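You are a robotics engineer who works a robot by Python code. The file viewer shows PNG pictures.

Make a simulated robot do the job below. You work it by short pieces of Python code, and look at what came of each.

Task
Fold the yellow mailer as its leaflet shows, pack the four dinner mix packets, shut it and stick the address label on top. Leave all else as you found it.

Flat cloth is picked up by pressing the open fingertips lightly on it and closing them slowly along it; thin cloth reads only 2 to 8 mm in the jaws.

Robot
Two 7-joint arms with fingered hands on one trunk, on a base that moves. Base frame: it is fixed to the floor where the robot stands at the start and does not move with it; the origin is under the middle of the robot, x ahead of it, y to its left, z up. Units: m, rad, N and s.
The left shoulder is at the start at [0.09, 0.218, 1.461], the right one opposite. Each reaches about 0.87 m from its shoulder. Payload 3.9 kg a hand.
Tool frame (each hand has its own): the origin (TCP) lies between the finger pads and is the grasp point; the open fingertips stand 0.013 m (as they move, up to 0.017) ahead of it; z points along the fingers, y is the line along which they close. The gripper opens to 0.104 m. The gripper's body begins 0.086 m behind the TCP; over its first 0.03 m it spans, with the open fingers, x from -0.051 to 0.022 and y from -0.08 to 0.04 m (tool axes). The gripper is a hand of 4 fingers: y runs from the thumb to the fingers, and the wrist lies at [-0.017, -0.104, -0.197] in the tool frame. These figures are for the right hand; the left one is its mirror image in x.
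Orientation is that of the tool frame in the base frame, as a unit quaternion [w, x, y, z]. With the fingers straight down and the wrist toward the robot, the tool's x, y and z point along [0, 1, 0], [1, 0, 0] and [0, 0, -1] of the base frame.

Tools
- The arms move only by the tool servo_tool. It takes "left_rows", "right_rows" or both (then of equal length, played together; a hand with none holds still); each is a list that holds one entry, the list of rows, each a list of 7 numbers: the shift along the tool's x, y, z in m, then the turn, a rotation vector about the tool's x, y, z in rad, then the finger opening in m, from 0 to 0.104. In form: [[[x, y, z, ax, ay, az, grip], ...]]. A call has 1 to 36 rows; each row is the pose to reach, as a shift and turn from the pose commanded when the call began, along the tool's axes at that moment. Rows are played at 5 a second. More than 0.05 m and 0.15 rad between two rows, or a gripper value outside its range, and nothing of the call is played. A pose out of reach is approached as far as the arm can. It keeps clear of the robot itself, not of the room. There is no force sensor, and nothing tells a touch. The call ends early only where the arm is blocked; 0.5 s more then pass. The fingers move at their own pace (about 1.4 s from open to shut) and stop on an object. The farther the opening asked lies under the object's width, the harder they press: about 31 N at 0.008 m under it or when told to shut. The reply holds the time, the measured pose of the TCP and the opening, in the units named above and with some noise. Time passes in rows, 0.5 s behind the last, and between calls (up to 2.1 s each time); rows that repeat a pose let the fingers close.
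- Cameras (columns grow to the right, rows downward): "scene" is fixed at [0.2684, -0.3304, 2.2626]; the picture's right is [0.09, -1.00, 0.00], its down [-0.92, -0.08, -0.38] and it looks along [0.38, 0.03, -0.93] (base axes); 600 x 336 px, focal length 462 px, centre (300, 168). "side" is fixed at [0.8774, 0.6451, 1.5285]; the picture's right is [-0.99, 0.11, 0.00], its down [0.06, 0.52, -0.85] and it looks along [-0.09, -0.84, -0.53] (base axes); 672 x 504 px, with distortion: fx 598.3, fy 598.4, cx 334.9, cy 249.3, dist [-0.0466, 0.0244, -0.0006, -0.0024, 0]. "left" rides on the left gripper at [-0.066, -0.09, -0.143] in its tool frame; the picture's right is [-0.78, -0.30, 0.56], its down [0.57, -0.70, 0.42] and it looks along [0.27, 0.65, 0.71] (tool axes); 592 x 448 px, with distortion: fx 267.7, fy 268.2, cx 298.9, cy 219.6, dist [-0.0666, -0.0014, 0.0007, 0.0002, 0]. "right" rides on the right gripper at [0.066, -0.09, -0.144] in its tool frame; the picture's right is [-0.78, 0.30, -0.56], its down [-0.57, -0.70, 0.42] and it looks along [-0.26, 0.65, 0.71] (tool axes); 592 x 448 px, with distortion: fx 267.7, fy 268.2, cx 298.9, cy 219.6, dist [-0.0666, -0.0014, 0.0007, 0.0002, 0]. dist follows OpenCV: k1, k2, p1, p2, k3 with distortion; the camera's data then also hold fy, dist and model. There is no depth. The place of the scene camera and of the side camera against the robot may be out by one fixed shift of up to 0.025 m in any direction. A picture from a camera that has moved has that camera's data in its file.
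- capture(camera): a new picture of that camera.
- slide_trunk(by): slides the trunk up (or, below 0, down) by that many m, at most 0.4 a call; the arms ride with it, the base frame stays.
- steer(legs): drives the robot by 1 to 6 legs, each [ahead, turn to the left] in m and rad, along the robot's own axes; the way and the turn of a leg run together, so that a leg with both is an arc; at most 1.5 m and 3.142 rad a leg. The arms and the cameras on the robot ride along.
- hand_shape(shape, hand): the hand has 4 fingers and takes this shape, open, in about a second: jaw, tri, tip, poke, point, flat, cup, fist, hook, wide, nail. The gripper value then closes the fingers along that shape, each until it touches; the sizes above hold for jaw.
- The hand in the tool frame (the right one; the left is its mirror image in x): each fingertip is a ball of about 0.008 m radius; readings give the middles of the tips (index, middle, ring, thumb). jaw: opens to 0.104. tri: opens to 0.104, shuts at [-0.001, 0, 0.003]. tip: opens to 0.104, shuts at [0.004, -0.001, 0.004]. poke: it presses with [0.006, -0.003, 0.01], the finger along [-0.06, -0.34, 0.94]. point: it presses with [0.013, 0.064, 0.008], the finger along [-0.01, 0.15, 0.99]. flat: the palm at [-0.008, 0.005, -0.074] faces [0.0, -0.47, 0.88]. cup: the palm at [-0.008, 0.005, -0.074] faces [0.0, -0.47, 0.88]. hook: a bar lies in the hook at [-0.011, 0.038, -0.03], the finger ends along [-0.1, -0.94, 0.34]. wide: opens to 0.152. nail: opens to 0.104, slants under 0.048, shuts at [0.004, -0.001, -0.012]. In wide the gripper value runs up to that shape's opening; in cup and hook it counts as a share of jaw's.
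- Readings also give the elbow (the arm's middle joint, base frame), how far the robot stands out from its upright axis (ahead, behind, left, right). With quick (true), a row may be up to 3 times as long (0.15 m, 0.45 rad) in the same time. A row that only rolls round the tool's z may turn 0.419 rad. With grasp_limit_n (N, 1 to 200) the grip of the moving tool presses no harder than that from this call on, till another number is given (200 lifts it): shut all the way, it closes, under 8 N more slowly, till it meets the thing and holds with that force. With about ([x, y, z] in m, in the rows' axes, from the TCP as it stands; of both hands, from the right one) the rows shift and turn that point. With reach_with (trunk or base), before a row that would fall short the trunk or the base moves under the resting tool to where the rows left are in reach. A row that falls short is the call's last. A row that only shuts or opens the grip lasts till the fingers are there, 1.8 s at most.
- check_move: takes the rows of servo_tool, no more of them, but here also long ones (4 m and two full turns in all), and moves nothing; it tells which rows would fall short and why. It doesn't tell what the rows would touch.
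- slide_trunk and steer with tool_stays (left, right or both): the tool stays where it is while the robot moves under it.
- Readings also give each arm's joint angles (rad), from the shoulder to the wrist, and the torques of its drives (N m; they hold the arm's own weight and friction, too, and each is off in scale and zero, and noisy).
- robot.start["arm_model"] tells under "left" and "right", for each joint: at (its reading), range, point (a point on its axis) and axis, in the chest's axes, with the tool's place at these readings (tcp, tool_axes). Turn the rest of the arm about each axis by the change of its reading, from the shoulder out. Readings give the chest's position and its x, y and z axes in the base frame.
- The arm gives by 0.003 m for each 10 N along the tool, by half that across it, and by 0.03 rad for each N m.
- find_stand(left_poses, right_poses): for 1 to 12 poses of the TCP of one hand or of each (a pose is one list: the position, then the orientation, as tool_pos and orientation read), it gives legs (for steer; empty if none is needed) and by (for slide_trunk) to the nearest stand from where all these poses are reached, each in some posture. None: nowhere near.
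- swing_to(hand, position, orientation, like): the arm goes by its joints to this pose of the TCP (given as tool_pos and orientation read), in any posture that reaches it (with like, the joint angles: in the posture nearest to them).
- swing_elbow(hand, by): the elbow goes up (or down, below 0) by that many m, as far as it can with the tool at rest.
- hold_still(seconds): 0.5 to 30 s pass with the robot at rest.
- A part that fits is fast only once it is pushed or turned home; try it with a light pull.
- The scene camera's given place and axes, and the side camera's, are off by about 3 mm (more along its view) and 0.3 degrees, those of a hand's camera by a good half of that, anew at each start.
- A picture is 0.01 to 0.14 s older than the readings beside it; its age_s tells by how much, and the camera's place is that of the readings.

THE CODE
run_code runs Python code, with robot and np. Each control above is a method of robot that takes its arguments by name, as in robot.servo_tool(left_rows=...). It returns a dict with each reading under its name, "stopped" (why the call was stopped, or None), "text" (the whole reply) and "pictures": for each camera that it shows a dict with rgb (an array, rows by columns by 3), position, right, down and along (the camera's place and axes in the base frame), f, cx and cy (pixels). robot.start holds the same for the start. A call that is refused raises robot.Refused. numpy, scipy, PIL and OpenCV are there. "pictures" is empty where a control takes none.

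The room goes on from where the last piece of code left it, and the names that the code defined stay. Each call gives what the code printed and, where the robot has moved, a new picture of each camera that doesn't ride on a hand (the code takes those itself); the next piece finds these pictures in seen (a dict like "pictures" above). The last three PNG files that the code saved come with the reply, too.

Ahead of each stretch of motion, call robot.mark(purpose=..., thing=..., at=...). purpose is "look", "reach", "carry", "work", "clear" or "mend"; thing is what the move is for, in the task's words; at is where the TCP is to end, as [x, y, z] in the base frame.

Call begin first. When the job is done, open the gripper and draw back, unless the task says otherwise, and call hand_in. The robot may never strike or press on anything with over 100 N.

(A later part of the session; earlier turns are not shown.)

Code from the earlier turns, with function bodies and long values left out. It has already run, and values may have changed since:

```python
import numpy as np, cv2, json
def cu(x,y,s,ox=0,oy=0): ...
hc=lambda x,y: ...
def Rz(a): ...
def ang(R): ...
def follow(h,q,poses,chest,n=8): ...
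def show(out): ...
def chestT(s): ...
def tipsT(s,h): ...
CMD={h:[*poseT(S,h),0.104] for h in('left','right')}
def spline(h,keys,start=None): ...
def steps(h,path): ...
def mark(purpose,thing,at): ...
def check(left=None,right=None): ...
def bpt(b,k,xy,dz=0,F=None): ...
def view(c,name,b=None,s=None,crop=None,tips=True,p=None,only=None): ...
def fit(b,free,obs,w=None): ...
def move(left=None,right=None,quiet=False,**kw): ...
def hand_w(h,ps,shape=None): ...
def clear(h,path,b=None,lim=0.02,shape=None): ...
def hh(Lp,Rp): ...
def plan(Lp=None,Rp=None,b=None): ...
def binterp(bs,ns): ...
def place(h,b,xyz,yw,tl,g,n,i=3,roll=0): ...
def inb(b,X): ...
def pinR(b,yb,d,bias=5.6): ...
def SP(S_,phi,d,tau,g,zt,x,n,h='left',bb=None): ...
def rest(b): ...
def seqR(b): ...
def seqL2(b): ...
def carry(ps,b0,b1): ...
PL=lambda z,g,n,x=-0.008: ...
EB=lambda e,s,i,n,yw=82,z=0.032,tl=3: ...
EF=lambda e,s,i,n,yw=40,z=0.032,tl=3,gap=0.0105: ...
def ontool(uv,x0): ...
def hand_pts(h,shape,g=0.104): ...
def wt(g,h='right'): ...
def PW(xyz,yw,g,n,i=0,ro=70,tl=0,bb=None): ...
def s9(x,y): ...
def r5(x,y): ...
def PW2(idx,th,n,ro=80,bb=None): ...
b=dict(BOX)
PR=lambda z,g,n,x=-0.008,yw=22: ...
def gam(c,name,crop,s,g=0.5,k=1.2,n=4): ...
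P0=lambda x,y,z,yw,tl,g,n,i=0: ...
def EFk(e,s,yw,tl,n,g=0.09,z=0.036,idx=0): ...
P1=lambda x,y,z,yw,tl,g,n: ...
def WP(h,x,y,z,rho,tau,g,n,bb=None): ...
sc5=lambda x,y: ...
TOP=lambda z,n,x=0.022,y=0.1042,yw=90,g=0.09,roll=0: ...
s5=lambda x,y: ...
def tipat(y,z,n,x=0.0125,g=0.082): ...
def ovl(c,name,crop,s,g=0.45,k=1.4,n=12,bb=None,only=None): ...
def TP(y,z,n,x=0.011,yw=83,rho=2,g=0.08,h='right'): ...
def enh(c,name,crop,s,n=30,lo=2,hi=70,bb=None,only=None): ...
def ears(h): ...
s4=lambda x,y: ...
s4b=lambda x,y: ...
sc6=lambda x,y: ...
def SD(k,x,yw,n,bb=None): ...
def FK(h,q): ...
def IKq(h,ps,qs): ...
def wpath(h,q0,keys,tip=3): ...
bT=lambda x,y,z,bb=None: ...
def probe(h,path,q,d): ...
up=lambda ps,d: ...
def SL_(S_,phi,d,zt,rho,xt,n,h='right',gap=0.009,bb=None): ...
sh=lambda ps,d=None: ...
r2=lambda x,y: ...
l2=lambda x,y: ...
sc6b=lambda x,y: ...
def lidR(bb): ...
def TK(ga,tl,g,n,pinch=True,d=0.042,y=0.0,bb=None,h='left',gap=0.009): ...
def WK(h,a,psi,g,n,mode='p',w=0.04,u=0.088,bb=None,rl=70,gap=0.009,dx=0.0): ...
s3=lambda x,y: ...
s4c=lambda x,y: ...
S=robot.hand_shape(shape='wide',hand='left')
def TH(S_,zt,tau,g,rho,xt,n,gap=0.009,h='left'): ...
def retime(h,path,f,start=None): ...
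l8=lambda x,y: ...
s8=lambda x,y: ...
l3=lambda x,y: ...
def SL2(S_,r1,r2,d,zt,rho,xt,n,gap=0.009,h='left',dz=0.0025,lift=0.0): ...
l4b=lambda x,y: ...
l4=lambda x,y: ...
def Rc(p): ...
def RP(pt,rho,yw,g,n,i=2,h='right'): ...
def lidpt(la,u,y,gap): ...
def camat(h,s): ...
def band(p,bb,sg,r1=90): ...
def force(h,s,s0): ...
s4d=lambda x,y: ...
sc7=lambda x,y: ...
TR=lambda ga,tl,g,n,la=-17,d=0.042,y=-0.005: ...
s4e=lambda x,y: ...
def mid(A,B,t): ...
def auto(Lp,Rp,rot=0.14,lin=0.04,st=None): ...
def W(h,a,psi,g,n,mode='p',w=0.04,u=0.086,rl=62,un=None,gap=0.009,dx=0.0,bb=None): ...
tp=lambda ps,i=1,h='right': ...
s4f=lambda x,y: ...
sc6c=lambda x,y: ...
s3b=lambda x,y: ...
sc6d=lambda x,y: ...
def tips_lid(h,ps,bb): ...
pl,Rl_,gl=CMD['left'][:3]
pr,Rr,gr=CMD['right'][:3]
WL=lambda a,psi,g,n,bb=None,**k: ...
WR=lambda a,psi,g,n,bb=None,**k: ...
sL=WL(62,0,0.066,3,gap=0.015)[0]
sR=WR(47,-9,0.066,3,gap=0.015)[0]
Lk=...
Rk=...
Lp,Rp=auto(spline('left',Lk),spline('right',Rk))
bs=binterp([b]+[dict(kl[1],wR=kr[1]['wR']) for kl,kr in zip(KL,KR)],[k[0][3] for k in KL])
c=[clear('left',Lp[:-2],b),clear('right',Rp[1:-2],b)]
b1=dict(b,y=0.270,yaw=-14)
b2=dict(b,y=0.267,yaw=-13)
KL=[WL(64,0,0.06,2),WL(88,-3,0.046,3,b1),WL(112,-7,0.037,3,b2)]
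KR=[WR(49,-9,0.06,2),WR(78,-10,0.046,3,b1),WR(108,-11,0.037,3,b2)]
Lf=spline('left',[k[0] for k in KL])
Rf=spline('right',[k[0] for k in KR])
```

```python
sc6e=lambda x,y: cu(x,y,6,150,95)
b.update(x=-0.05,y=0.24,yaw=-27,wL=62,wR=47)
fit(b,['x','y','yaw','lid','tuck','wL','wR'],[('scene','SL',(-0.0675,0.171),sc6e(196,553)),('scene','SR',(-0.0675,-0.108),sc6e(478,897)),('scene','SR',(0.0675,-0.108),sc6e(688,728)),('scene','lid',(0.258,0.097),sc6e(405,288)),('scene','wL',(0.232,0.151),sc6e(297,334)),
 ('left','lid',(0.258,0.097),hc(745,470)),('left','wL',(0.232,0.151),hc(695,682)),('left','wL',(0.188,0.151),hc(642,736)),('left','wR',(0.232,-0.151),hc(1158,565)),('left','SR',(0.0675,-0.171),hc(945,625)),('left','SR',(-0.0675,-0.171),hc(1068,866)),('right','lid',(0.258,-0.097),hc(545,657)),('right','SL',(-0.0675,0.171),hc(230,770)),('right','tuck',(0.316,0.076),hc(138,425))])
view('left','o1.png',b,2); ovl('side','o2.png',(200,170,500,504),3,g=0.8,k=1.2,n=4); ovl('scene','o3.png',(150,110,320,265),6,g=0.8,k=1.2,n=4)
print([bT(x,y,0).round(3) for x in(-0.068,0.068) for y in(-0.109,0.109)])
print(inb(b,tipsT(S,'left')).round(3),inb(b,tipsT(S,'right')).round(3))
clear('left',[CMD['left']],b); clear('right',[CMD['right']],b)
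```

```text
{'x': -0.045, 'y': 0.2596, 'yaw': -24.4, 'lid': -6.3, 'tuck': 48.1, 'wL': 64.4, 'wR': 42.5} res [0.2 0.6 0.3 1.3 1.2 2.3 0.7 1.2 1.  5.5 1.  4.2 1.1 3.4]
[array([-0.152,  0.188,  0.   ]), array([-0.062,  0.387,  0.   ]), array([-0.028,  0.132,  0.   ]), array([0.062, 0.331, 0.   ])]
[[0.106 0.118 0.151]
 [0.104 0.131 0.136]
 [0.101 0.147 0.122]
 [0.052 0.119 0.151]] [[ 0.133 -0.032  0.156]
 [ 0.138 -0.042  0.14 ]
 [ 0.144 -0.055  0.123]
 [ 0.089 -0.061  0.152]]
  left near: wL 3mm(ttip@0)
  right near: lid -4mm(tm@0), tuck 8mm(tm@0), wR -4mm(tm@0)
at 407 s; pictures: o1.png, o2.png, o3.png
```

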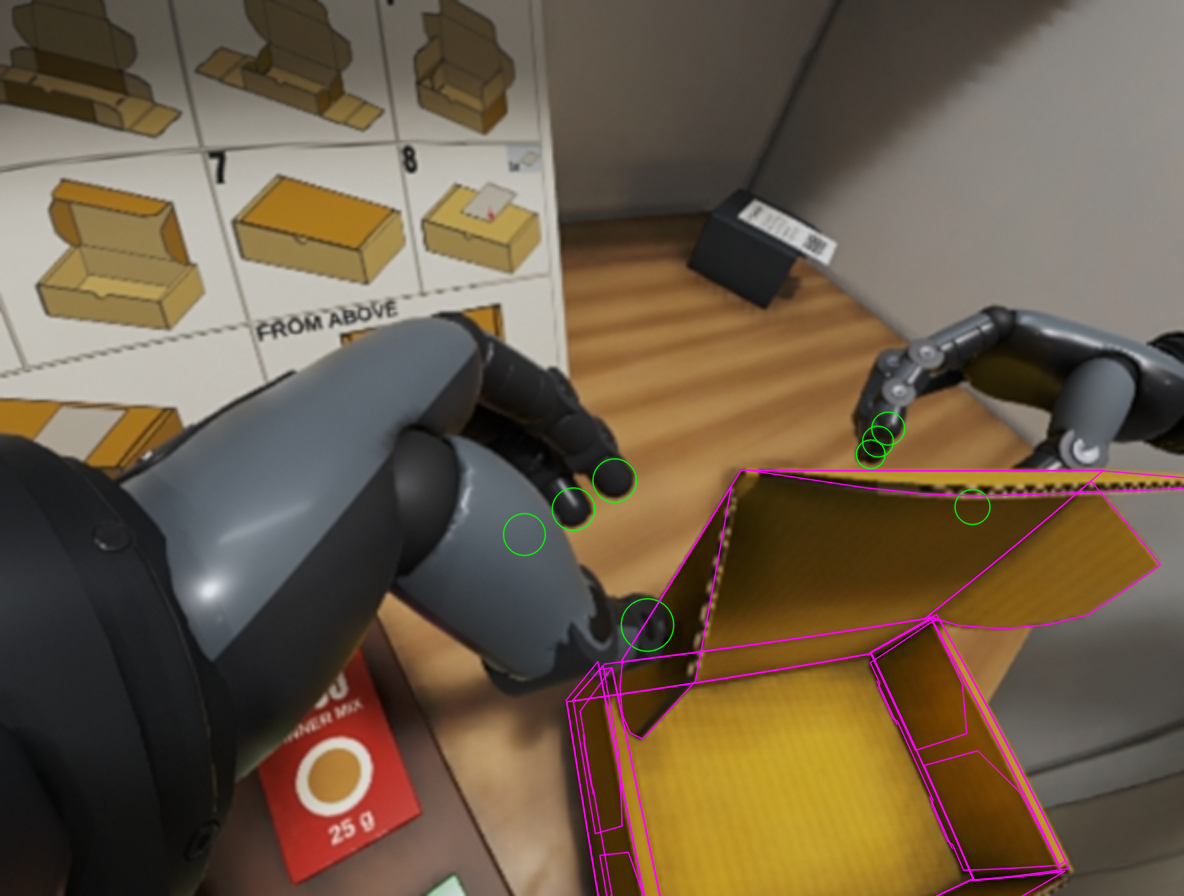

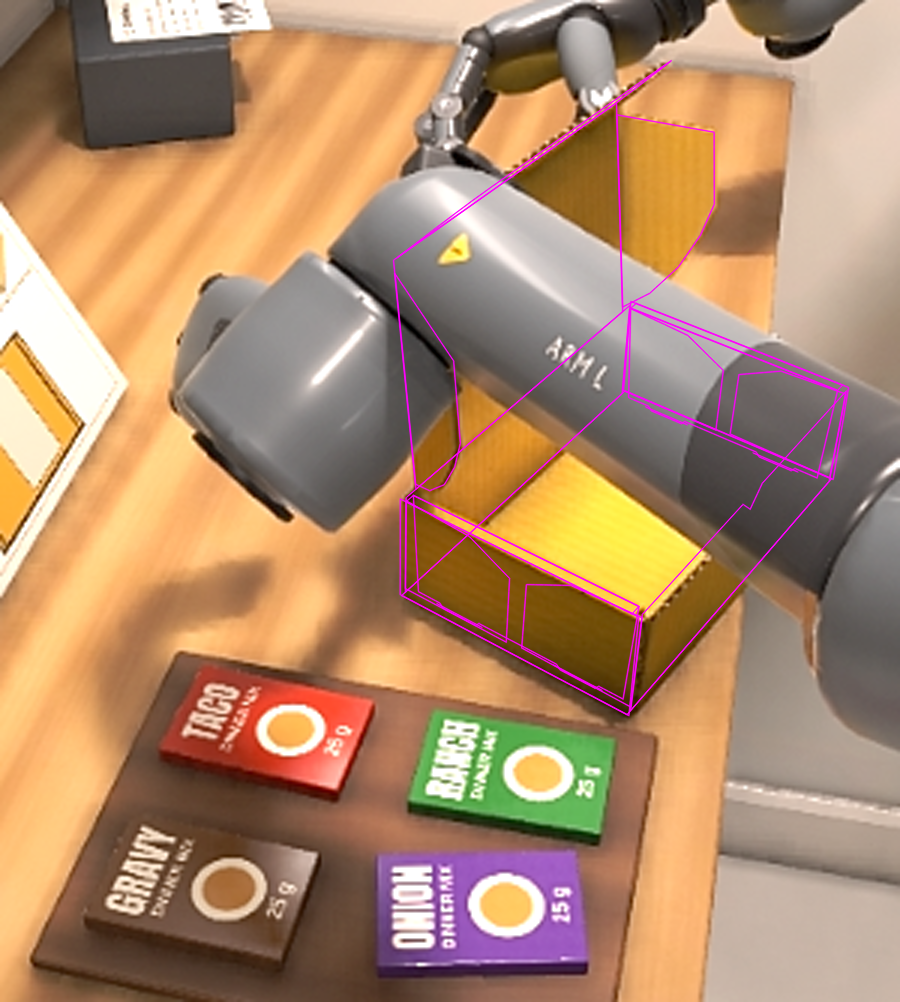

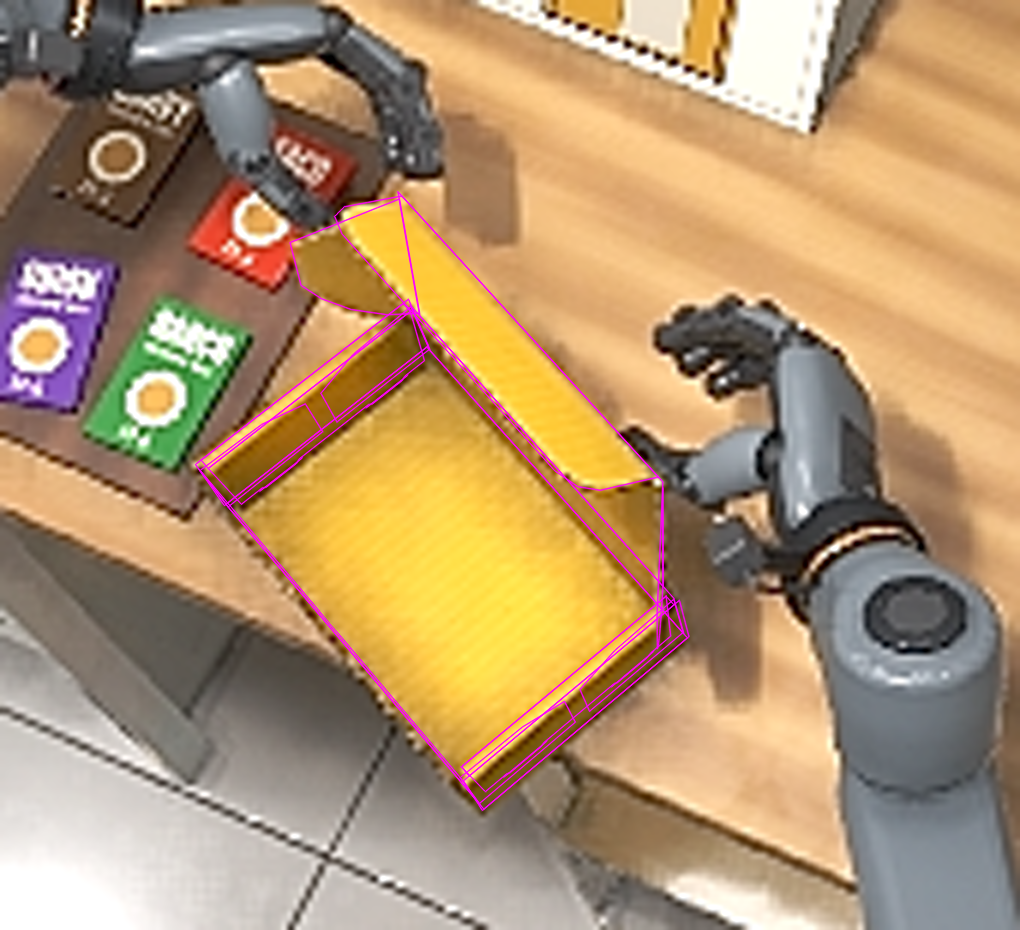

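```python
b.update(wR=45)
cp,cR=chestT(S)
pl,Rl_,gl=CMD['left'][:3]; pr,Rr,gr=CMD['right'][:3]
def inside(h,bb,xyz,yw,tl,g,n): return place(h,bb,xyz,yw,tl,g,n,None)
Rin=inside('right',b,(-0.005,-0.035,0.03),10,9,0.012,3)
for x in (0.02,0.025,0.03,0.035):
    for z in (0.024,):
        print(x,z); clear('right',[inside('right',b,(x,-0.035,z),10,9,0.012,3)],b)
print(IKq('right',Rin,np.array([0.4,0.9,-0.9,1.9,0.3,-1.2,1.3])).round(2))
Rk=[(pr+np.array([0.006,-0.05,0.008]),Rr,0.03,3),(np.array([0.0,0.062,0.158]),mid(Rr,Rin[1],0.12),0.02,3),(bT(-0.02,-0.165,0.14),mid(Rr,Rin[1],0.45),0.012,4),(bT(-0.025,-0.075,0.105),mid(Rr,Rin[1],0.88),0.012,4),(bT(-0.008,-0.04,0.05),Rin[1],0.012,3),inside('right',b,(0.015,-0.035,0.026),10,9,0.012,2)]
Rp=spline('right',Rk)
print(steps('right',Rp)); clear('right',Rp[1:],b,0.025)
show(follow('right',np.array(S['right_joint angles']),[x[:2] for x in Rp],chestT(S),2)[::2])
```

```text
0.02 0.024
  right near: table 11mm(ttip@0), base 8mm(ttip@0), B -8mm(rpip@0), lid -9mm(rpip@0)
0.025 0.024
  right near: table 11mm(ttip@0), base 8mm(ttip@0), B -8mm(mpip@0), lid -10mm(rpip@0)
0.03 0.024
  right near: table 11mm(ttip@0), base 8mm(ttip@0), B -9mm(ipip@0), lid -11mm(ipip@0)
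0.035 0.024
  right near: table 11mm(ttip@0), base 8mm(ttip@0), B -10mm(rd@0), lid -8mm(ipip@0)
[ 0.25  0.7  -1.15  2.   -0.31 -1.44  1.62]
(np.float64(0.046213669245255294), 0.13192151533324645)
  right near: lid -3mm(rpip@17), wR 7mm(rpip@11), SR 22mm(rtip@13), rR 18mm(rtip@14), IR 18mm(rtip@14), F 6mm(tm@15), table 13mm(ttip@17), base 10mm(ttip@17), B -2mm(rpip@17)
  q [ 0.36  1.27 -0.93  1.7  -0.3   0.28  2.57] err 0.000 elb [-0.35 -0.16  0.37] wr [-0.06 -0.02  0.25] ymin -0.16 marg 0.44 j7
  q [ 0.32  1.31 -0.88  1.64 -0.26  0.38  2.54] err 0.000 elb [-0.36 -0.17  0.38] wr [-0.05 -0.06  0.25] ymin -0.17 marg 0.47 j7
  q [ 0.17  1.42 -0.77  1.7  -0.23  0.39  2.48] err 0.000 elb [-0.39 -0.18  0.4 ] wr [-0.08 -0.09  0.26] ymin -0.18 marg 0.53 j7
  q [-0.14  1.55 -0.55  1.94 -0.21  0.21  2.39] err 0.000 elb [-0.43 -0.19  0.44] wr [-0.14 -0.08  0.28] ymin -0.19 marg 0.57 j4
  q [-0.66  1.61 -0.21  2.28 -0.32 -0.14  2.33] err 0.000 elb [-0.48 -0.19  0.47] wr [-0.23 -0.02  0.29] ymin -0.19 marg 0.23 j4
  q [ 0.6   1.77 -1.59  2.48 -0.41 -0.63  2.46] err 0.000 elb [-0.39 -0.19  0.5 ] wr [-0.25  0.06  0.3 ] ymin -0.19 marg 0.03 j4
  q [ 1.54  1.24 -2.43  2.47 -0.1  -1.17  2.58] err 0.000 elb [-0.23 -0.11  0.52] wr [-0.24  0.16  0.29] ymin -0.13 marg 0.04 j4
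  q [ 1.51  0.95 -2.31  2.35  0.16 -1.37  2.57] err 0.000 elb [-0.18 -0.05  0.49] wr [-0.22  0.22  0.27] ymin -0.06 marg 0.16 j4
  q [ 1.45  0.79 -2.27  2.18  0.25 -1.39  2.57] err 0.000 elb [-0.16 -0.01  0.46] wr [-0.2   0.24  0.23] ymin -0.02 marg 0.29 j3
  q [ 1.41  0.76 -2.28  2.06  0.24 -1.31  2.56] err 0.000 elb [-0.16 -0.01  0.45] wr [-0.18  0.24  0.2 ] ymin -0.01 marg 0.29 j3
at 407 s; pictures: none, as the robot has not moved
```

```python
qn=np.array(S['right_joint angles'])
def tryin(yw,tl,ro):
    Rin=place('right',b,(-0.005,-0.035,0.05),yw,tl,0.012,3,None,ro)
    qe=IKq('right',Rin,np.array([0.45,0.95,-1.0,2.0,0.1,-1.2,1.6])); dq=qe[4:]-qn[4:]
    t0_=tp((pr,Rr,gr),3)
    keys=[(t0_+np.array([0.012,-0.055,0.004]),qn[4:],0.026,3),(np.array([-0.025,0.072,0.14]),qn[4:]+0.15*dq,0.014,3),(bT(-0.022,-0.16,0.11),qn[4:]+0.45*dq,0.012,4),(bT(-0.028,-0.085,0.088),qn[4:]+0.82*dq,0.012,4),(tp(Rin,3),qe[4:],0.012,4)]
    Ra,Q=wpath('right',qn,keys,3)
    print(yw,tl,ro,qe.round(2),[ang(x[1]).tolist() for x in Ra[2::5]],steps('right',Ra)); print(Q[::3].round(2)); clear('right',Ra[1:],b,0.025)
    return Ra,Rin
Ra,Rin=tryin(22,2,8)
show(follow('right',qn,[x[:2] for x in Ra],chestT(S),2)[::2])
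```

```text
22 2 8 [ 0.33  0.95 -1.14  2.15 -0.02 -1.14  1.56] [[-2.5, -0.5, 51.0], [-0.7, 0.3, 28.7], [-2.0, 3.7, 19.0], [-3.8, 1.5, 9.2]] (np.float64(0.03873410105405504), 0.10305128951268029)
[[ 0.37  1.29 -0.95  1.72 -0.31  0.24  2.58]
 [ 0.32  1.45 -0.92  1.77 -0.31  0.21  2.55]
 [ 0.2   1.69 -0.95  2.07 -0.25 -0.06  2.36]
 [ 0.11  1.71 -1.02  2.36 -0.18 -0.38  2.12]
 [ 0.16  1.37 -1.05  2.37 -0.1  -0.79  1.82]
 [ 0.25  1.08 -1.08  2.26 -0.04 -1.05  1.64]]
  right near: lid 6mm(rpip@16), wR -7mm(rpip@11), SR 10mm(rtip@12), rR 8mm(rtip@13), eFR 24mm(ttip@11), IR 8mm(rtip@13), eBR 19mm(rtip@13), F 18mm(tm@16), B 12mm(rpip@16)
  q [ 0.37  1.29 -0.95  1.72 -0.31  0.24  2.58] err 0.000 elb [-0.35 -0.16  0.38] wr [-0.06 -0.02  0.25] ymin -0.16 marg 0.42 j7
  q [ 0.35  1.38 -0.93  1.72 -0.32  0.24  2.58] err 0.000 elb [-0.36 -0.17  0.4 ] wr [-0.06 -0.05  0.27] ymin -0.17 marg 0.42 j7
  q [ 0.25  1.54 -0.9   1.85 -0.37  0.14  2.56] err 0.000 elb [-0.39 -0.19  0.44] wr [-0.1  -0.06  0.28] ymin -0.19 marg 0.44 j7
  q [ 0.23  1.7  -0.98  2.04 -0.45 -0.02  2.57] err 0.000 elb [-0.4  -0.19  0.48] wr [-0.15 -0.04  0.29] ymin -0.19 marg 0.43 j7
  q [ 0.41  1.79 -1.3   2.28 -0.37 -0.25  2.39] err 0.000 elb [-0.4  -0.19  0.5 ] wr [-0.21  0.    0.29] ymin -0.19 marg 0.23 j4
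  q [ 0.45  1.68 -1.39  2.37 -0.29 -0.49  2.23] err 0.000 elb [-0.39 -0.19  0.47] wr [-0.22  0.05  0.28] ymin -0.19 marg 0.15 j4
  q [ 0.53  1.48 -1.44  2.37 -0.2  -0.76  2.08] err 0.000 elb [-0.35 -0.18  0.43] wr [-0.22  0.1   0.27] ymin -0.18 marg 0.15 j4
  q [ 0.61  1.31 -1.48  2.31 -0.1  -0.93  1.99] err 0.000 elb [-0.32 -0.16  0.39] wr [-0.2   0.14  0.26] ymin -0.16 marg 0.20 j4
  q [ 0.67  1.15 -1.51  2.22 -0.02 -1.05  1.93] err 0.000 elb [-0.29 -0.13  0.37] wr [-0.19  0.18  0.25] ymin -0.14 marg 0.29 j4
at 407 s; pictures: none, as the robot has not moved
```

```python
def tryin(yw,tl,ro,dx=0.0):
    Rin=place('right',b,(-0.008,-0.035,0.045),yw,tl,0.006,3,None,ro)
    qe=IKq('right',Rin,np.array([0.45,0.95,-1.0,2.0,0.1,-1.2,1.4])); dq=qe[4:]-qn[4:]
    t0_=tp((pr,Rr,gr),3)
    keys=[(t0_+np.array([0.014,-0.055,0.002]),qn[4:],0.022,3),(np.array([-0.028,0.068,0.13]),qn[4:]+0.13*dq,0.008,3),(bT(-0.034+dx,-0.165,0.10),qn[4:]+0.4*dq,0.006,4),(bT(-0.042+dx,-0.09,0.09),qn[4:]+0.8*dq,0.006,4),(tp(Rin,3),qe[4:],0.006,4)]
    Ra,Q=wpath('right',qn,keys,3)
    print(yw,tl,ro,qe.round(2),[ang(x[1]).tolist() for x in Ra[2::5]],np.round(steps('right',Ra),3),'j4max',Q[:,3].max().round(2)); clear('right',Ra[1:],b,0.02)
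    return Ra,Rin
for yw,tl,ro in [(22,4,8),(42,4,6),(55,4,4),(55,4,-4)]:
    Ra,Rin=tryin(yw,tl,ro)
```

```text
22 4 8 [ 0.25  0.9  -1.1   2.13 -0.11 -1.13  1.54] [[-2.5, -0.7, 51.0], [0.2, -2.1, 29.9], [1.2, 4.3, 18.8], [-1.1, 4.4, 7.0]] [0.042 0.1  ] j4max 2.4
  right near: wR 3mm(rpip@10), SR 12mm(rtip@12), rR 9mm(rtip@13), IR 9mm(rtip@13), F 11mm(tm@16), B 15mm(rpip@16), lid 12mm(rpip@16)
42 4 6 [ 0.31  1.03 -1.12  2.14  0.05 -0.86  1.25] [[-2.5, -0.7, 51.0], [3.6, -2.1, 30.6], [12.9, 4.7, 18.3], [16.1, 4.0, 7.3]] [0.042 0.098] j4max 2.37
  right near: wR -4mm(rpip@10), SR 14mm(rtip@12), rR 13mm(rtip@12), IR 13mm(rtip@12), lid 8mm(rpip@16), F 19mm(tm@16), B 12mm(rpip@16)
55 4 4 [ 0.39  1.1  -1.17  2.14  0.18 -0.71  1.04] [[-2.5, -0.7, 51.0], [5.5, -2.0, 31.1], [19.6, 5.3, 18.4], [26.1, 4.8, 7.7]] [0.042 0.097] j4max 2.35
  right near: wR -2mm(rpip@10), SR 15mm(rtip@11), rR 14mm(rtip@12), IR 14mm(rtip@12), lid 8mm(rpip@16), B 12mm(rpip@16)
55 4 -4 [ 0.41  1.05 -1.21  2.15  0.05 -0.86  1.05] [[-2.5, -0.7, 51.0], [5.7, -0.8, 29.1], [19.4, 6.8, 13.5], [25.3, 4.9, 0.3]] [0.042 0.105] j4max 2.37
  right near: wR 1mm(rpip@10), SR 18mm(rtip@11), rR 17mm(rtip@12), IR 17mm(rtip@12), B 18mm(rpip@16), lid 12mm(rpip@16)
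at 407 s; pictures: none, as the robot has not moved
```

```python
def simdrag(h,path,b0,mu=0.3,c=0.085,cof=(0.018,0.0)):
    bb=dict(b0); out=[]; P=retime(h,path,12,start=path[0]); prev=None
    for j,ps in enumerate(P):
        N_,X_,r_=hand_w(h,ps); L=np.array([inb(bb,x) for x in X_]); m=(L[:,2]<0.12)&(np.abs(L[:,1])<0.1)
        pen=np.where(m,L[:,0]+r_-(0.0653+np.maximum(L[:,2]-0.065,0)*0.11),-1); i=pen.argmax()
        if pen[i]>0 and prev is not None:
            Rb=Rz(np.radians(bb['yaw']))[:2,:2]; v=Rb.T@(X_[i]-prev[i])[:2]; r=np.array([0.0653,L[i,1]])-cof
            A=np.eye(2)+np.outer([-r[1],r[0]],[-r[1],r[0]])/c**2; f=np.linalg.solve(A,v)
            f=np.array([1,np.clip(f[1]/max(f[0],1e-9),-mu,mu)]); f*=pen[i]/(A@f)[0]
            w=(r[0]*f[1]-r[1]*f[0])/c**2; d=Rb@(f+w*np.array([cof[1],-cof[0]])); bb['x']+=d[0]; bb['y']+=d[1]; bb['yaw']+=np.degrees(w)
        prev=X_
        if j%12==11: out.append(dict(bb))
    return out
Ra,Rin=tryin(20,5,5,-0.009)
Rw=Rin[1]; p0_=Rin[0]
Rp=Ra[:13]+spline('right',[(Ra[15][0],Ra[15][1],0.006,3),(p0_+np.array([0.012,-0.002,-0.008]),Rw,0.006,2),(p0_+np.array([0.055,-0.014,-0.016]),Rw,0.006,3),(p0_+np.array([0.090,-0.024,-0.018]),Rw,0.006,3)],start=Ra[12])
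for mu in(0.2,0.5):
    sm=simdrag('right',Rp[14:],b,mu); print(mu,[(round(x['x'],3),round(x['y'],3),round(x['yaw'],1)) for x in sm[::3]+sm[-1:]])
print(Rp[-1][0],inb(sm[-1],Rp[-1][0]))
bs=[b]*(len(Rp)-len(sm))+sm; clear('right',Rp[1:],bs,0.02)
```

```text
20 5 5 [ 0.28  0.87 -1.13  2.12 -0.15 -1.23  1.56] [[-2.5, -0.7, 51.0], [0.0, -2.0, 29.2], [-0.3, 4.2, 18.1], [-3.8, 5.2, 4.5]] [0.045 0.103] j4max 2.42
  right near: wR 11mm(rpip@10), SR 12mm(rtip@13), rR 8mm(rtip@13), IR 8mm(rtip@13), eFR 18mm(rtip@13), F 9mm(tm@16), B 18mm(rpip@16), lid 14mm(rpip@16)
0.2 [(-0.045, 0.26, -24.4), (-0.045, 0.26, -24.4), (np.float64(-0.016), np.float64(0.242), np.float64(-12.5)), (np.float64(0.009), np.float64(0.23), np.float64(-3.2)), (np.float64(0.009), np.float64(0.23), np.float64(-3.2))]
0.5 [(-0.045, 0.26, -24.4), (-0.045, 0.26, -24.4), (np.float64(-0.016), np.float64(0.239), np.float64(-13.3)), (np.float64(0.011), np.float64(0.221), np.float64(-5.6)), (np.float64(0.011), np.float64(0.221), np.float64(-5.6))]
[0.02331054 0.20705166 0.027     ] [ 0.0139667  -0.01302682  0.027     ]
  right near: wR 11mm(rpip@10), SR 9mm(rtip@13), rR 6mm(rtip@13), IR 6mm(rtip@13), eFR 16mm(rtip@13), F 13mm(tm@15), B -10mm(mpip@21), lid -12mm(mpip@20), base 12mm(mtip@22), table 15mm(mtip@22)
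at 407 s; pictures: none, as the robot has not moved
```

```python
bE=dict(b,x=0.010,y=0.226,yaw=-4.5)
pe=Rp[-1][0]
Rq=Rp+spline('right',[(pe+np.array([-0.007,0,-0.010]),Rw,0.006,2),(pe+np.array([-0.010,0,-0.029]),Rw,0.006,3)],start=Rp[-1])
sL=WL(64,-4,0.062,3,bE,gap=0.024,w=0.043)[0]
Lq=spline('left',[(pl+np.array([0.018,0.038,0.006]),Rl_,0.05,4),(pl+np.array([0.024,0.05,0.006]),mid(Rl_,sL[1],0.4),0.06,5)])
Lq+=[Lq[-1]]*(len(Rp)-len(Lq)-4); Lq+=spline('left',[(sL[0],sL[1],sL[2],8)],start=Lq[-1]); Lq+=[Lq[-1]]*(len(Rq)-len(Lq))
bs2=bs+[bs[-1]]*(len(Rq)-len(bs))
check(Lq,Rq); c=clear('left',Lq[1:],bs2[1:],0.03); hh(Lq,Rq); print(sL[0],Lq[9][0])
if min([v[0] for v in c.values()]+[1])>0.005:
    mark('mend','yellow mailer: back from the table edge, and pin it',Rq[-1][0])
    s_free=S
    r=move(Lq,Rq)
    b.update(bE)
    view('left','o1.png',b,2); ovl('side','o2.png',(230,130,500,464),3,g=0.8,k=1.2,n=4); ovl('scene','o3.png',(160,100,330,255),6,g=0.8,k=1.2,n=4)
```

```text
left n 29 steps [0.014 0.024]
  err 0.000 ymin 0.49 marg 0.91
  q [ 1.01  0.89 -1.28  1.58  1.59 -0.35  0.85] err 0.000 elb [-0.23  0.72  0.39] wr [0.04 0.53 0.27] ymin 0.49 marg 0.93 j4
right n 29 steps [0.045 0.103]
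  err 0.000 ymin -0.19 marg 0.10
  q [ 0.69  0.94 -1.48  1.82  0.   -0.97  1.84] err 0.000 elb [-0.27 -0.09  0.33] wr [-0.11  0.18  0.18] ymin -0.09 marg 0.69 j4
every row is in reach
left 
  left near: wL 18mm(ttip@26)
  hand-hand (np.float64(0.146), 'ttip', 'imcp', 26)
[0.10628295 0.35492507 0.14704519] [0.10381682 0.39020397 0.15576233]
t 414.4 stopped None chest [-0.531  0.318  0.46 ]
left wide [0.1054 0.3561 0.1484] [ -8.7  -5.9 -50.6] w 0.0599 dev [-0.9  1.2  1.4] [-0.2 -0.1 -0.2] elb [-0.23  0.72  0.38] q [1.002, 0.874, -1.26, 1.564, 1.628, -0.367, 0.799]
   tips [[0.1418, 0.3409, 0.1495], [0.1418, 0.3544, 0.1339], [0.1442, 0.3719, 0.1197], [0.0664, 0.3597, 0.1505]]
right wide [0.0111 0.2082 0.0133] [-4.1  5.5  4.8] w 0.0075 dev [-2.3  1.1 15.3] [-0.3 -0.5  0.2] elb [-0.27 -0.09  0.33] q [0.674, 0.949, -1.438, 1.859, 0.014, -0.998, 1.796]
   tips [[0.0184, 0.215, 0.0128], [0.0177, 0.1963, 0.0117], [0.0187, 0.178, 0.0121], [0.0079, 0.2081, 0.0146]]
at 414 s; pictures: scene, side, o1.png, o2.png, o3.png
```

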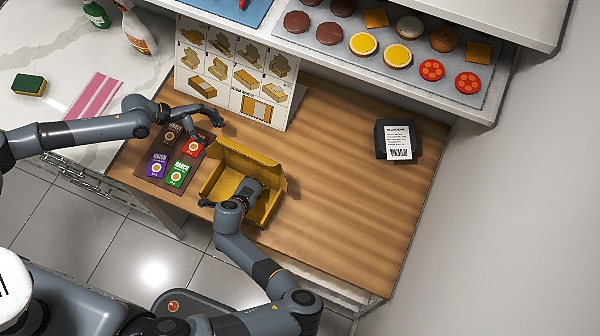

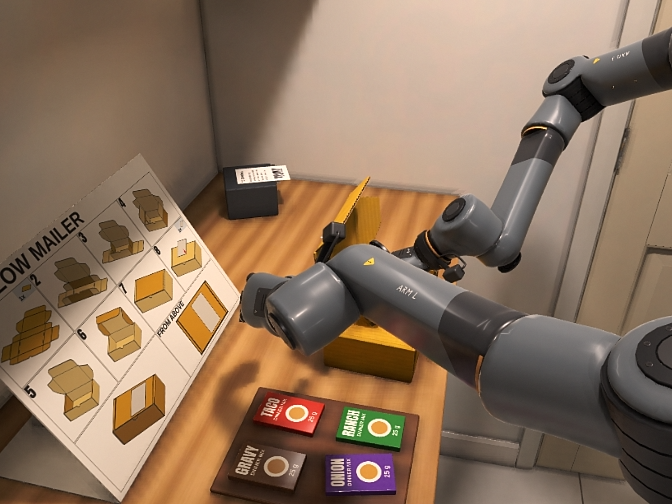

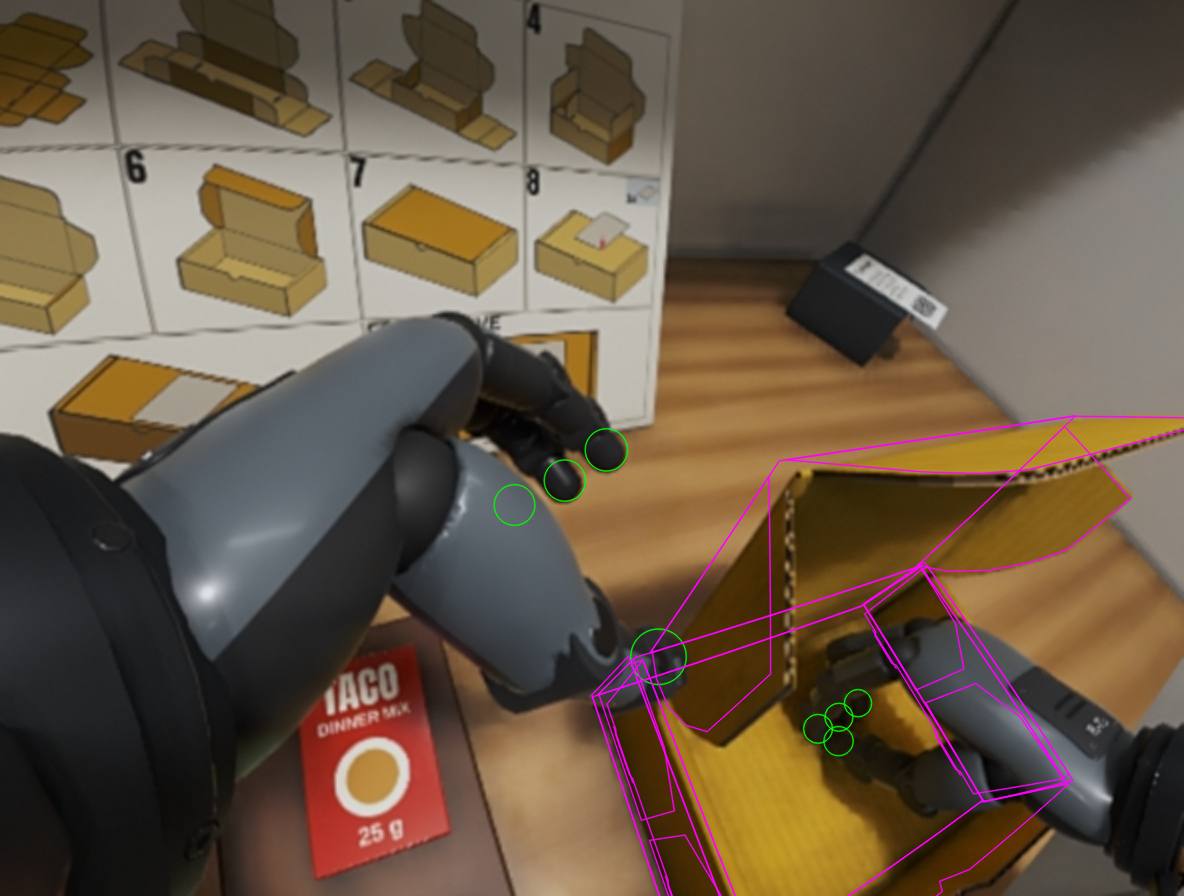

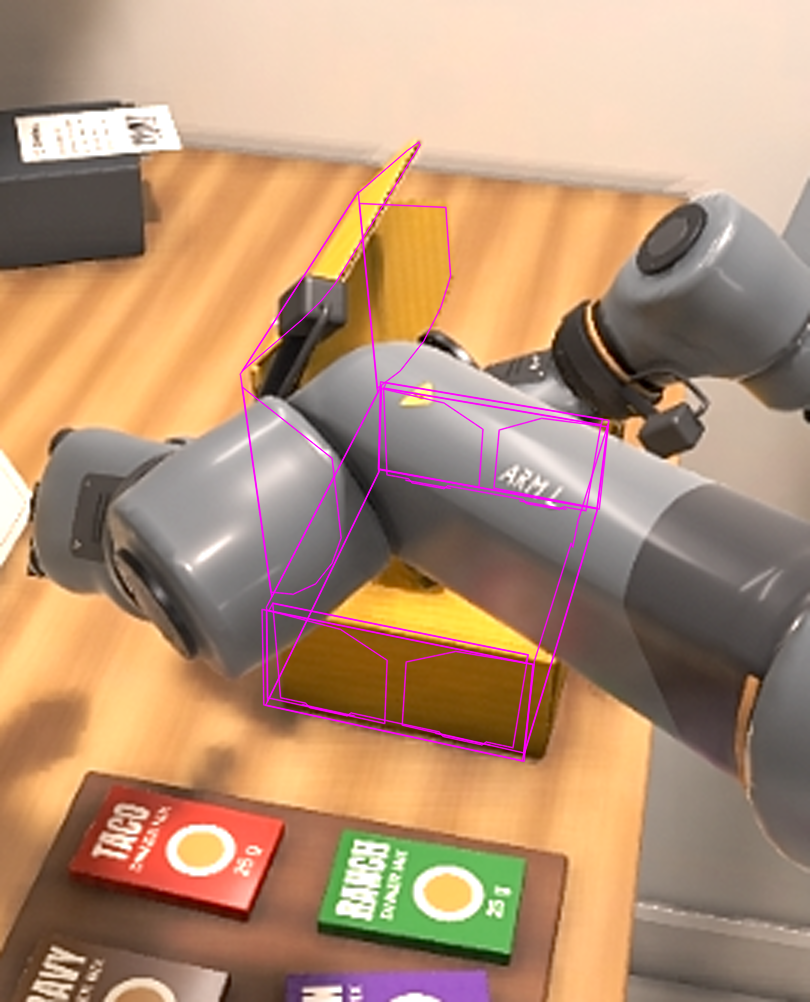

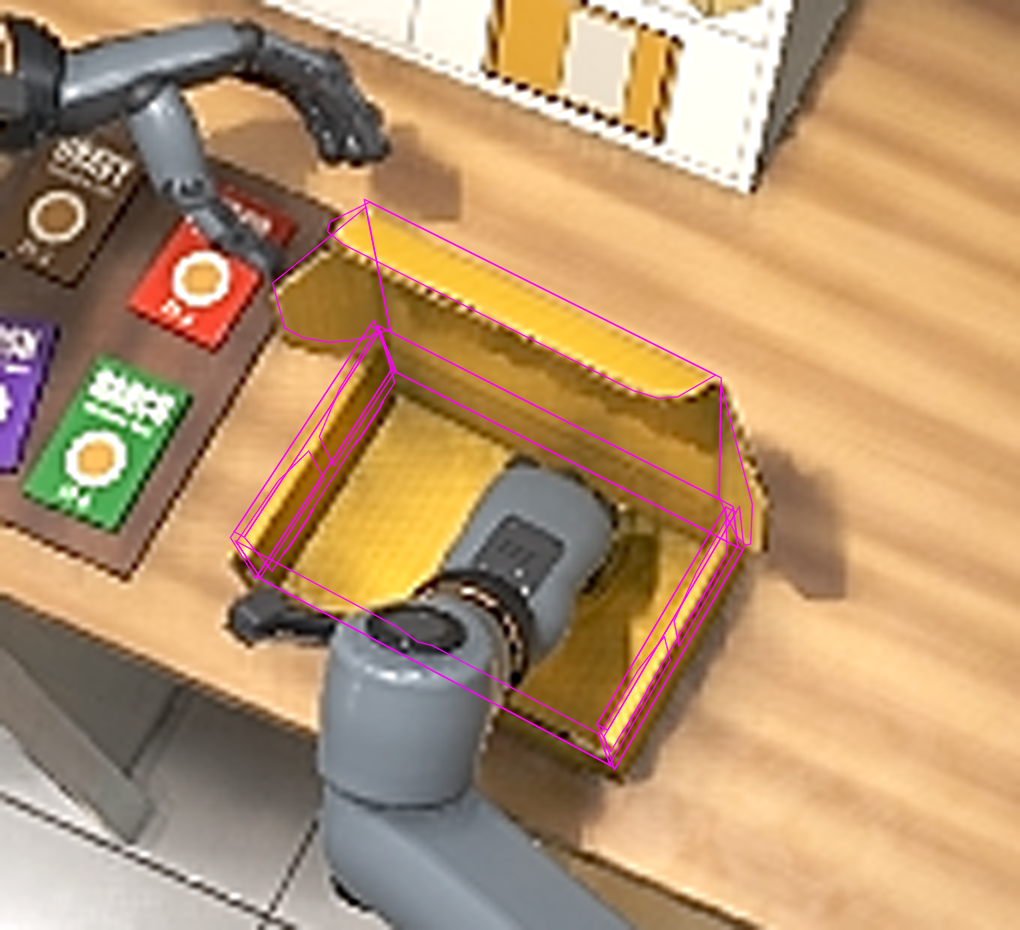

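```python
s3c=lambda x,y: cu(x,y,3,230,130); sc6f=lambda x,y: cu(x,y,6,160,100)
fit(b,['x','y','yaw','lid','tuck','wL','wR'],[('scene','SL',(-0.0675,0.171),sc6f(232,553)),('scene','SR',(-0.0675,-0.108),sc6f(620,779)),('scene','lid',(0.258,-0.097),sc6f(724,378)),('scene','lid',(0.258,0.097),sc6f(366,211)),('scene','wL',(0.232,0.151),sc6f(272,293)),('scene','wR',(0.232,-0.151),sc6f(766,496)),
 ('side','SL',(-0.0675,0.108),s3c(542,757)),('side','SL',(0.0675,0.108),s3c(279,705)),('side','tuck',(0.316,-0.076),s3c(420,141)),('side','wR',(0.232,-0.151),s3c(446,203)),
 ('left','lid',(0.258,0.097),hc(801,471)),('left','wL',(0.232,0.151),hc(790,690)),('left','wL',(0.188,0.151),hc(722,744)),('left','wR',(0.232,-0.151),hc(1131,496)),('left','SR',(0.0675,-0.171),hc(931,570))])
view('left','o1.png',b,2)
KL=[WL(64,-4,0.058,2,w=0.044),WL(90,-6,0.048,3,w=0.042),WL(118,-10,None,3,w=0.040),WL(146,-10,None,3,w=0.038),WL(176,-4,0.003,4,w=0.037)]
Lf=spline('left',[k[0] for k in KL]); bs=binterp([b]+[k[1] for k in KL],[k[0][3] for k in KL]); bs=[dict(x,wR=b['wR']) for x in bs]
plan(Lf,None,bs); print([round(x[2],4) for x in Lf]); print([tips_lid('left',x,b)[[0,1,3]].tolist() for x in Lf[4::3]])
```

```text
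{'x': 0.0042, 'y': 0.2218, 'yaw': -3.6, 'lid': -7.3, 'tuck': 46.5, 'wL': 63.0, 'wR': 41.2} res [0.2 0.3 1.  0.3 0.1 1.9 0.6 0.8 0.6 0.5 3.  0.7 1.1 1.  2.1]
left n 15 steps [0.013 0.036]
  err 0.000 ymin 0.41 marg 0.83
  q [ 1.01  0.77 -1.34  1.63  1.07 -0.34  1.39] err 0.000 elb [-0.23  0.69  0.37] wr [0.01 0.45 0.27] ymin 0.41 marg 0.88 j4
every row is in reach
left 
  left near: wL -4mm(ttip@2), lid -2mm(itip@14), tuck 16mm(tp@14)
  hand-hand (np.float64(0.087), 'ttip', 'imcp', 14)
[0.0606, 0.058, 0.0552, 0.0518, 0.048, 0.0434, 0.0381, 0.0333, 0.0295, 0.0261, 0.0223, 0.0169, 0.0106, 0.0052, 0.003]
[[[0.021, -0.005, 0.089], [0.022, 0.008, 0.073], [-0.042, 0.009, 0.083]], [[0.008, -0.026, 0.089], [0.01, -0.014, 0.074], [-0.04, -0.011, 0.083]], [[0.008, -0.039, 0.088], [0.01, -0.027, 0.074], [-0.029, -0.026, 0.083]], [[0.007, -0.043, 0.088], [0.008, -0.031, 0.074], [-0.014, -0.035, 0.083]]]
at 414 s; pictures: scene, side, o1.png
```

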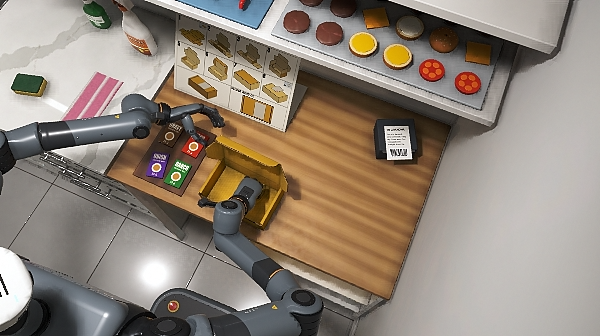

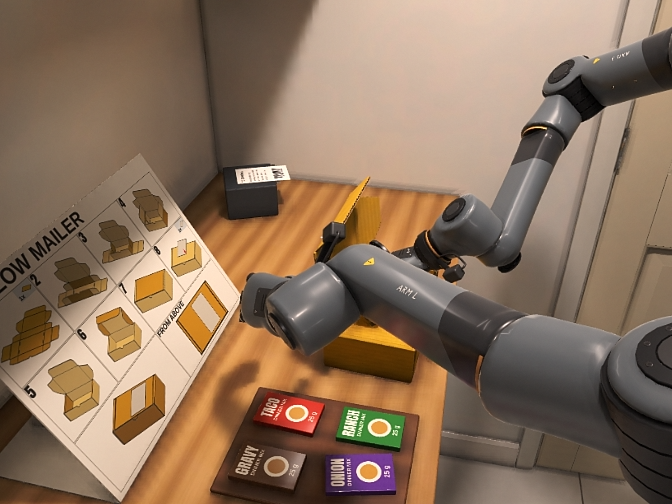

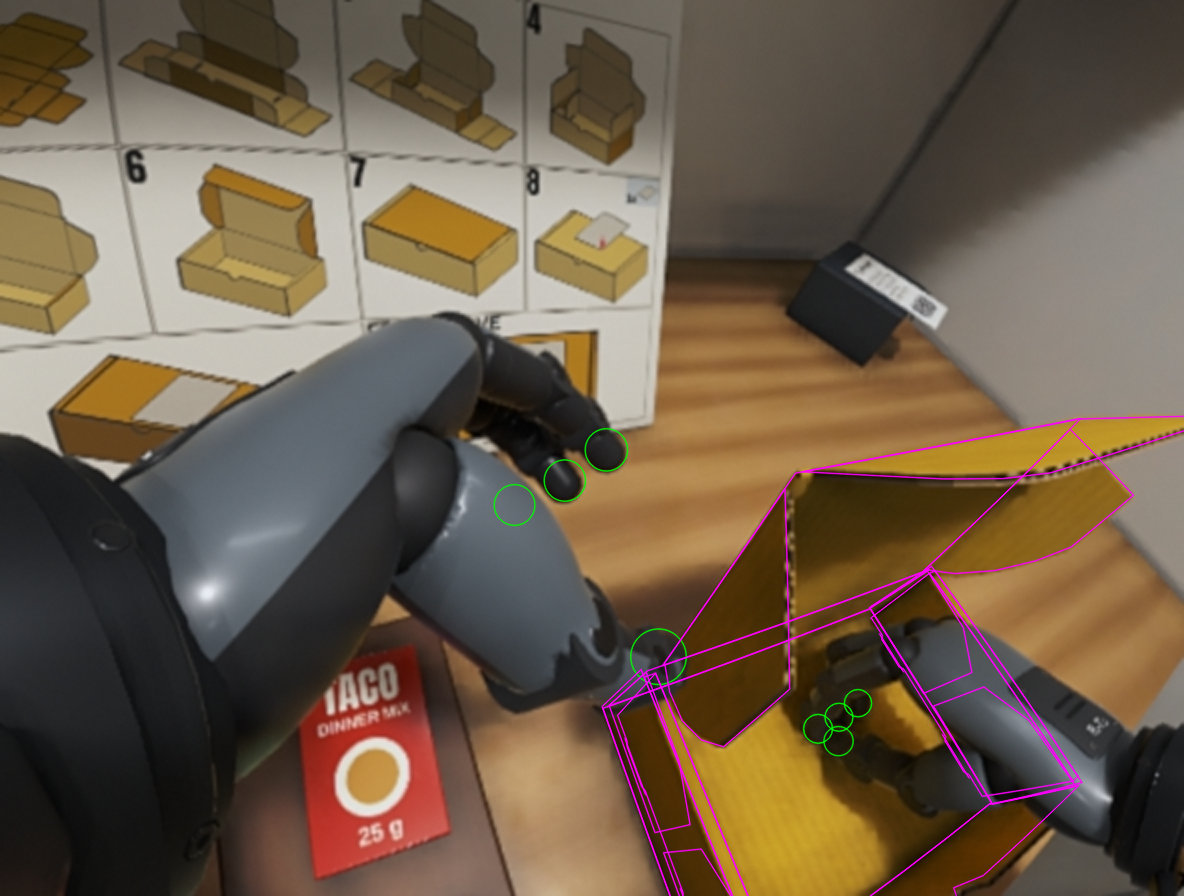

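```python
Lf2=Lf+[(Lf[-1][0],Lf[-1][1],0.0)]
mark('work','yellow mailer: left lid wing',Lf[-1][0])
r=move(Lf2,None)
bb=dict(b,wL=175)
view('left','o1.png',bb,2); view('right','o2.png',bb,2); ovl('scene','o3.png',(160,100,330,255),6,g=0.8,k=1.2,n=4,bb=bb)
```

```text
t 418.1 stopped None chest [-0.532  0.32   0.461]
left wide [0.0862 0.2876 0.1491] [ -7.6  -6.6 -50.4] w 0.0132 dev [3.7 8.2 0.1] [ 0.1 -0.4 -0. ] elb [-0.22  0.69  0.37] q [1.007, 0.777, -1.34, 1.628, 1.082, -0.333, 1.365]
   tips [[0.0971, 0.2802, 0.1522], [0.0978, 0.291, 0.1383], [0.0961, 0.306, 0.1247], [0.0805, 0.2885, 0.1488]]
right wide [0.0127 0.2064 0.0124] [-4.5  5.8  4.3] w 0.0078 dev [-0.6 -0.7 14.4] [-0.8 -0.8 -0.2] elb [-0.27 -0.09  0.33] q [0.672, 0.949, -1.436, 1.854, 0.007, -0.998, 1.799]
   tips [[0.0233, 0.2137, 0.0113], [0.0189, 0.1955, 0.0103], [0.0222, 0.1756, 0.0113], [0.0096, 0.2063, 0.012]]
at 418 s; pictures: scene, side, o1.png, o2.png, o3.png
```

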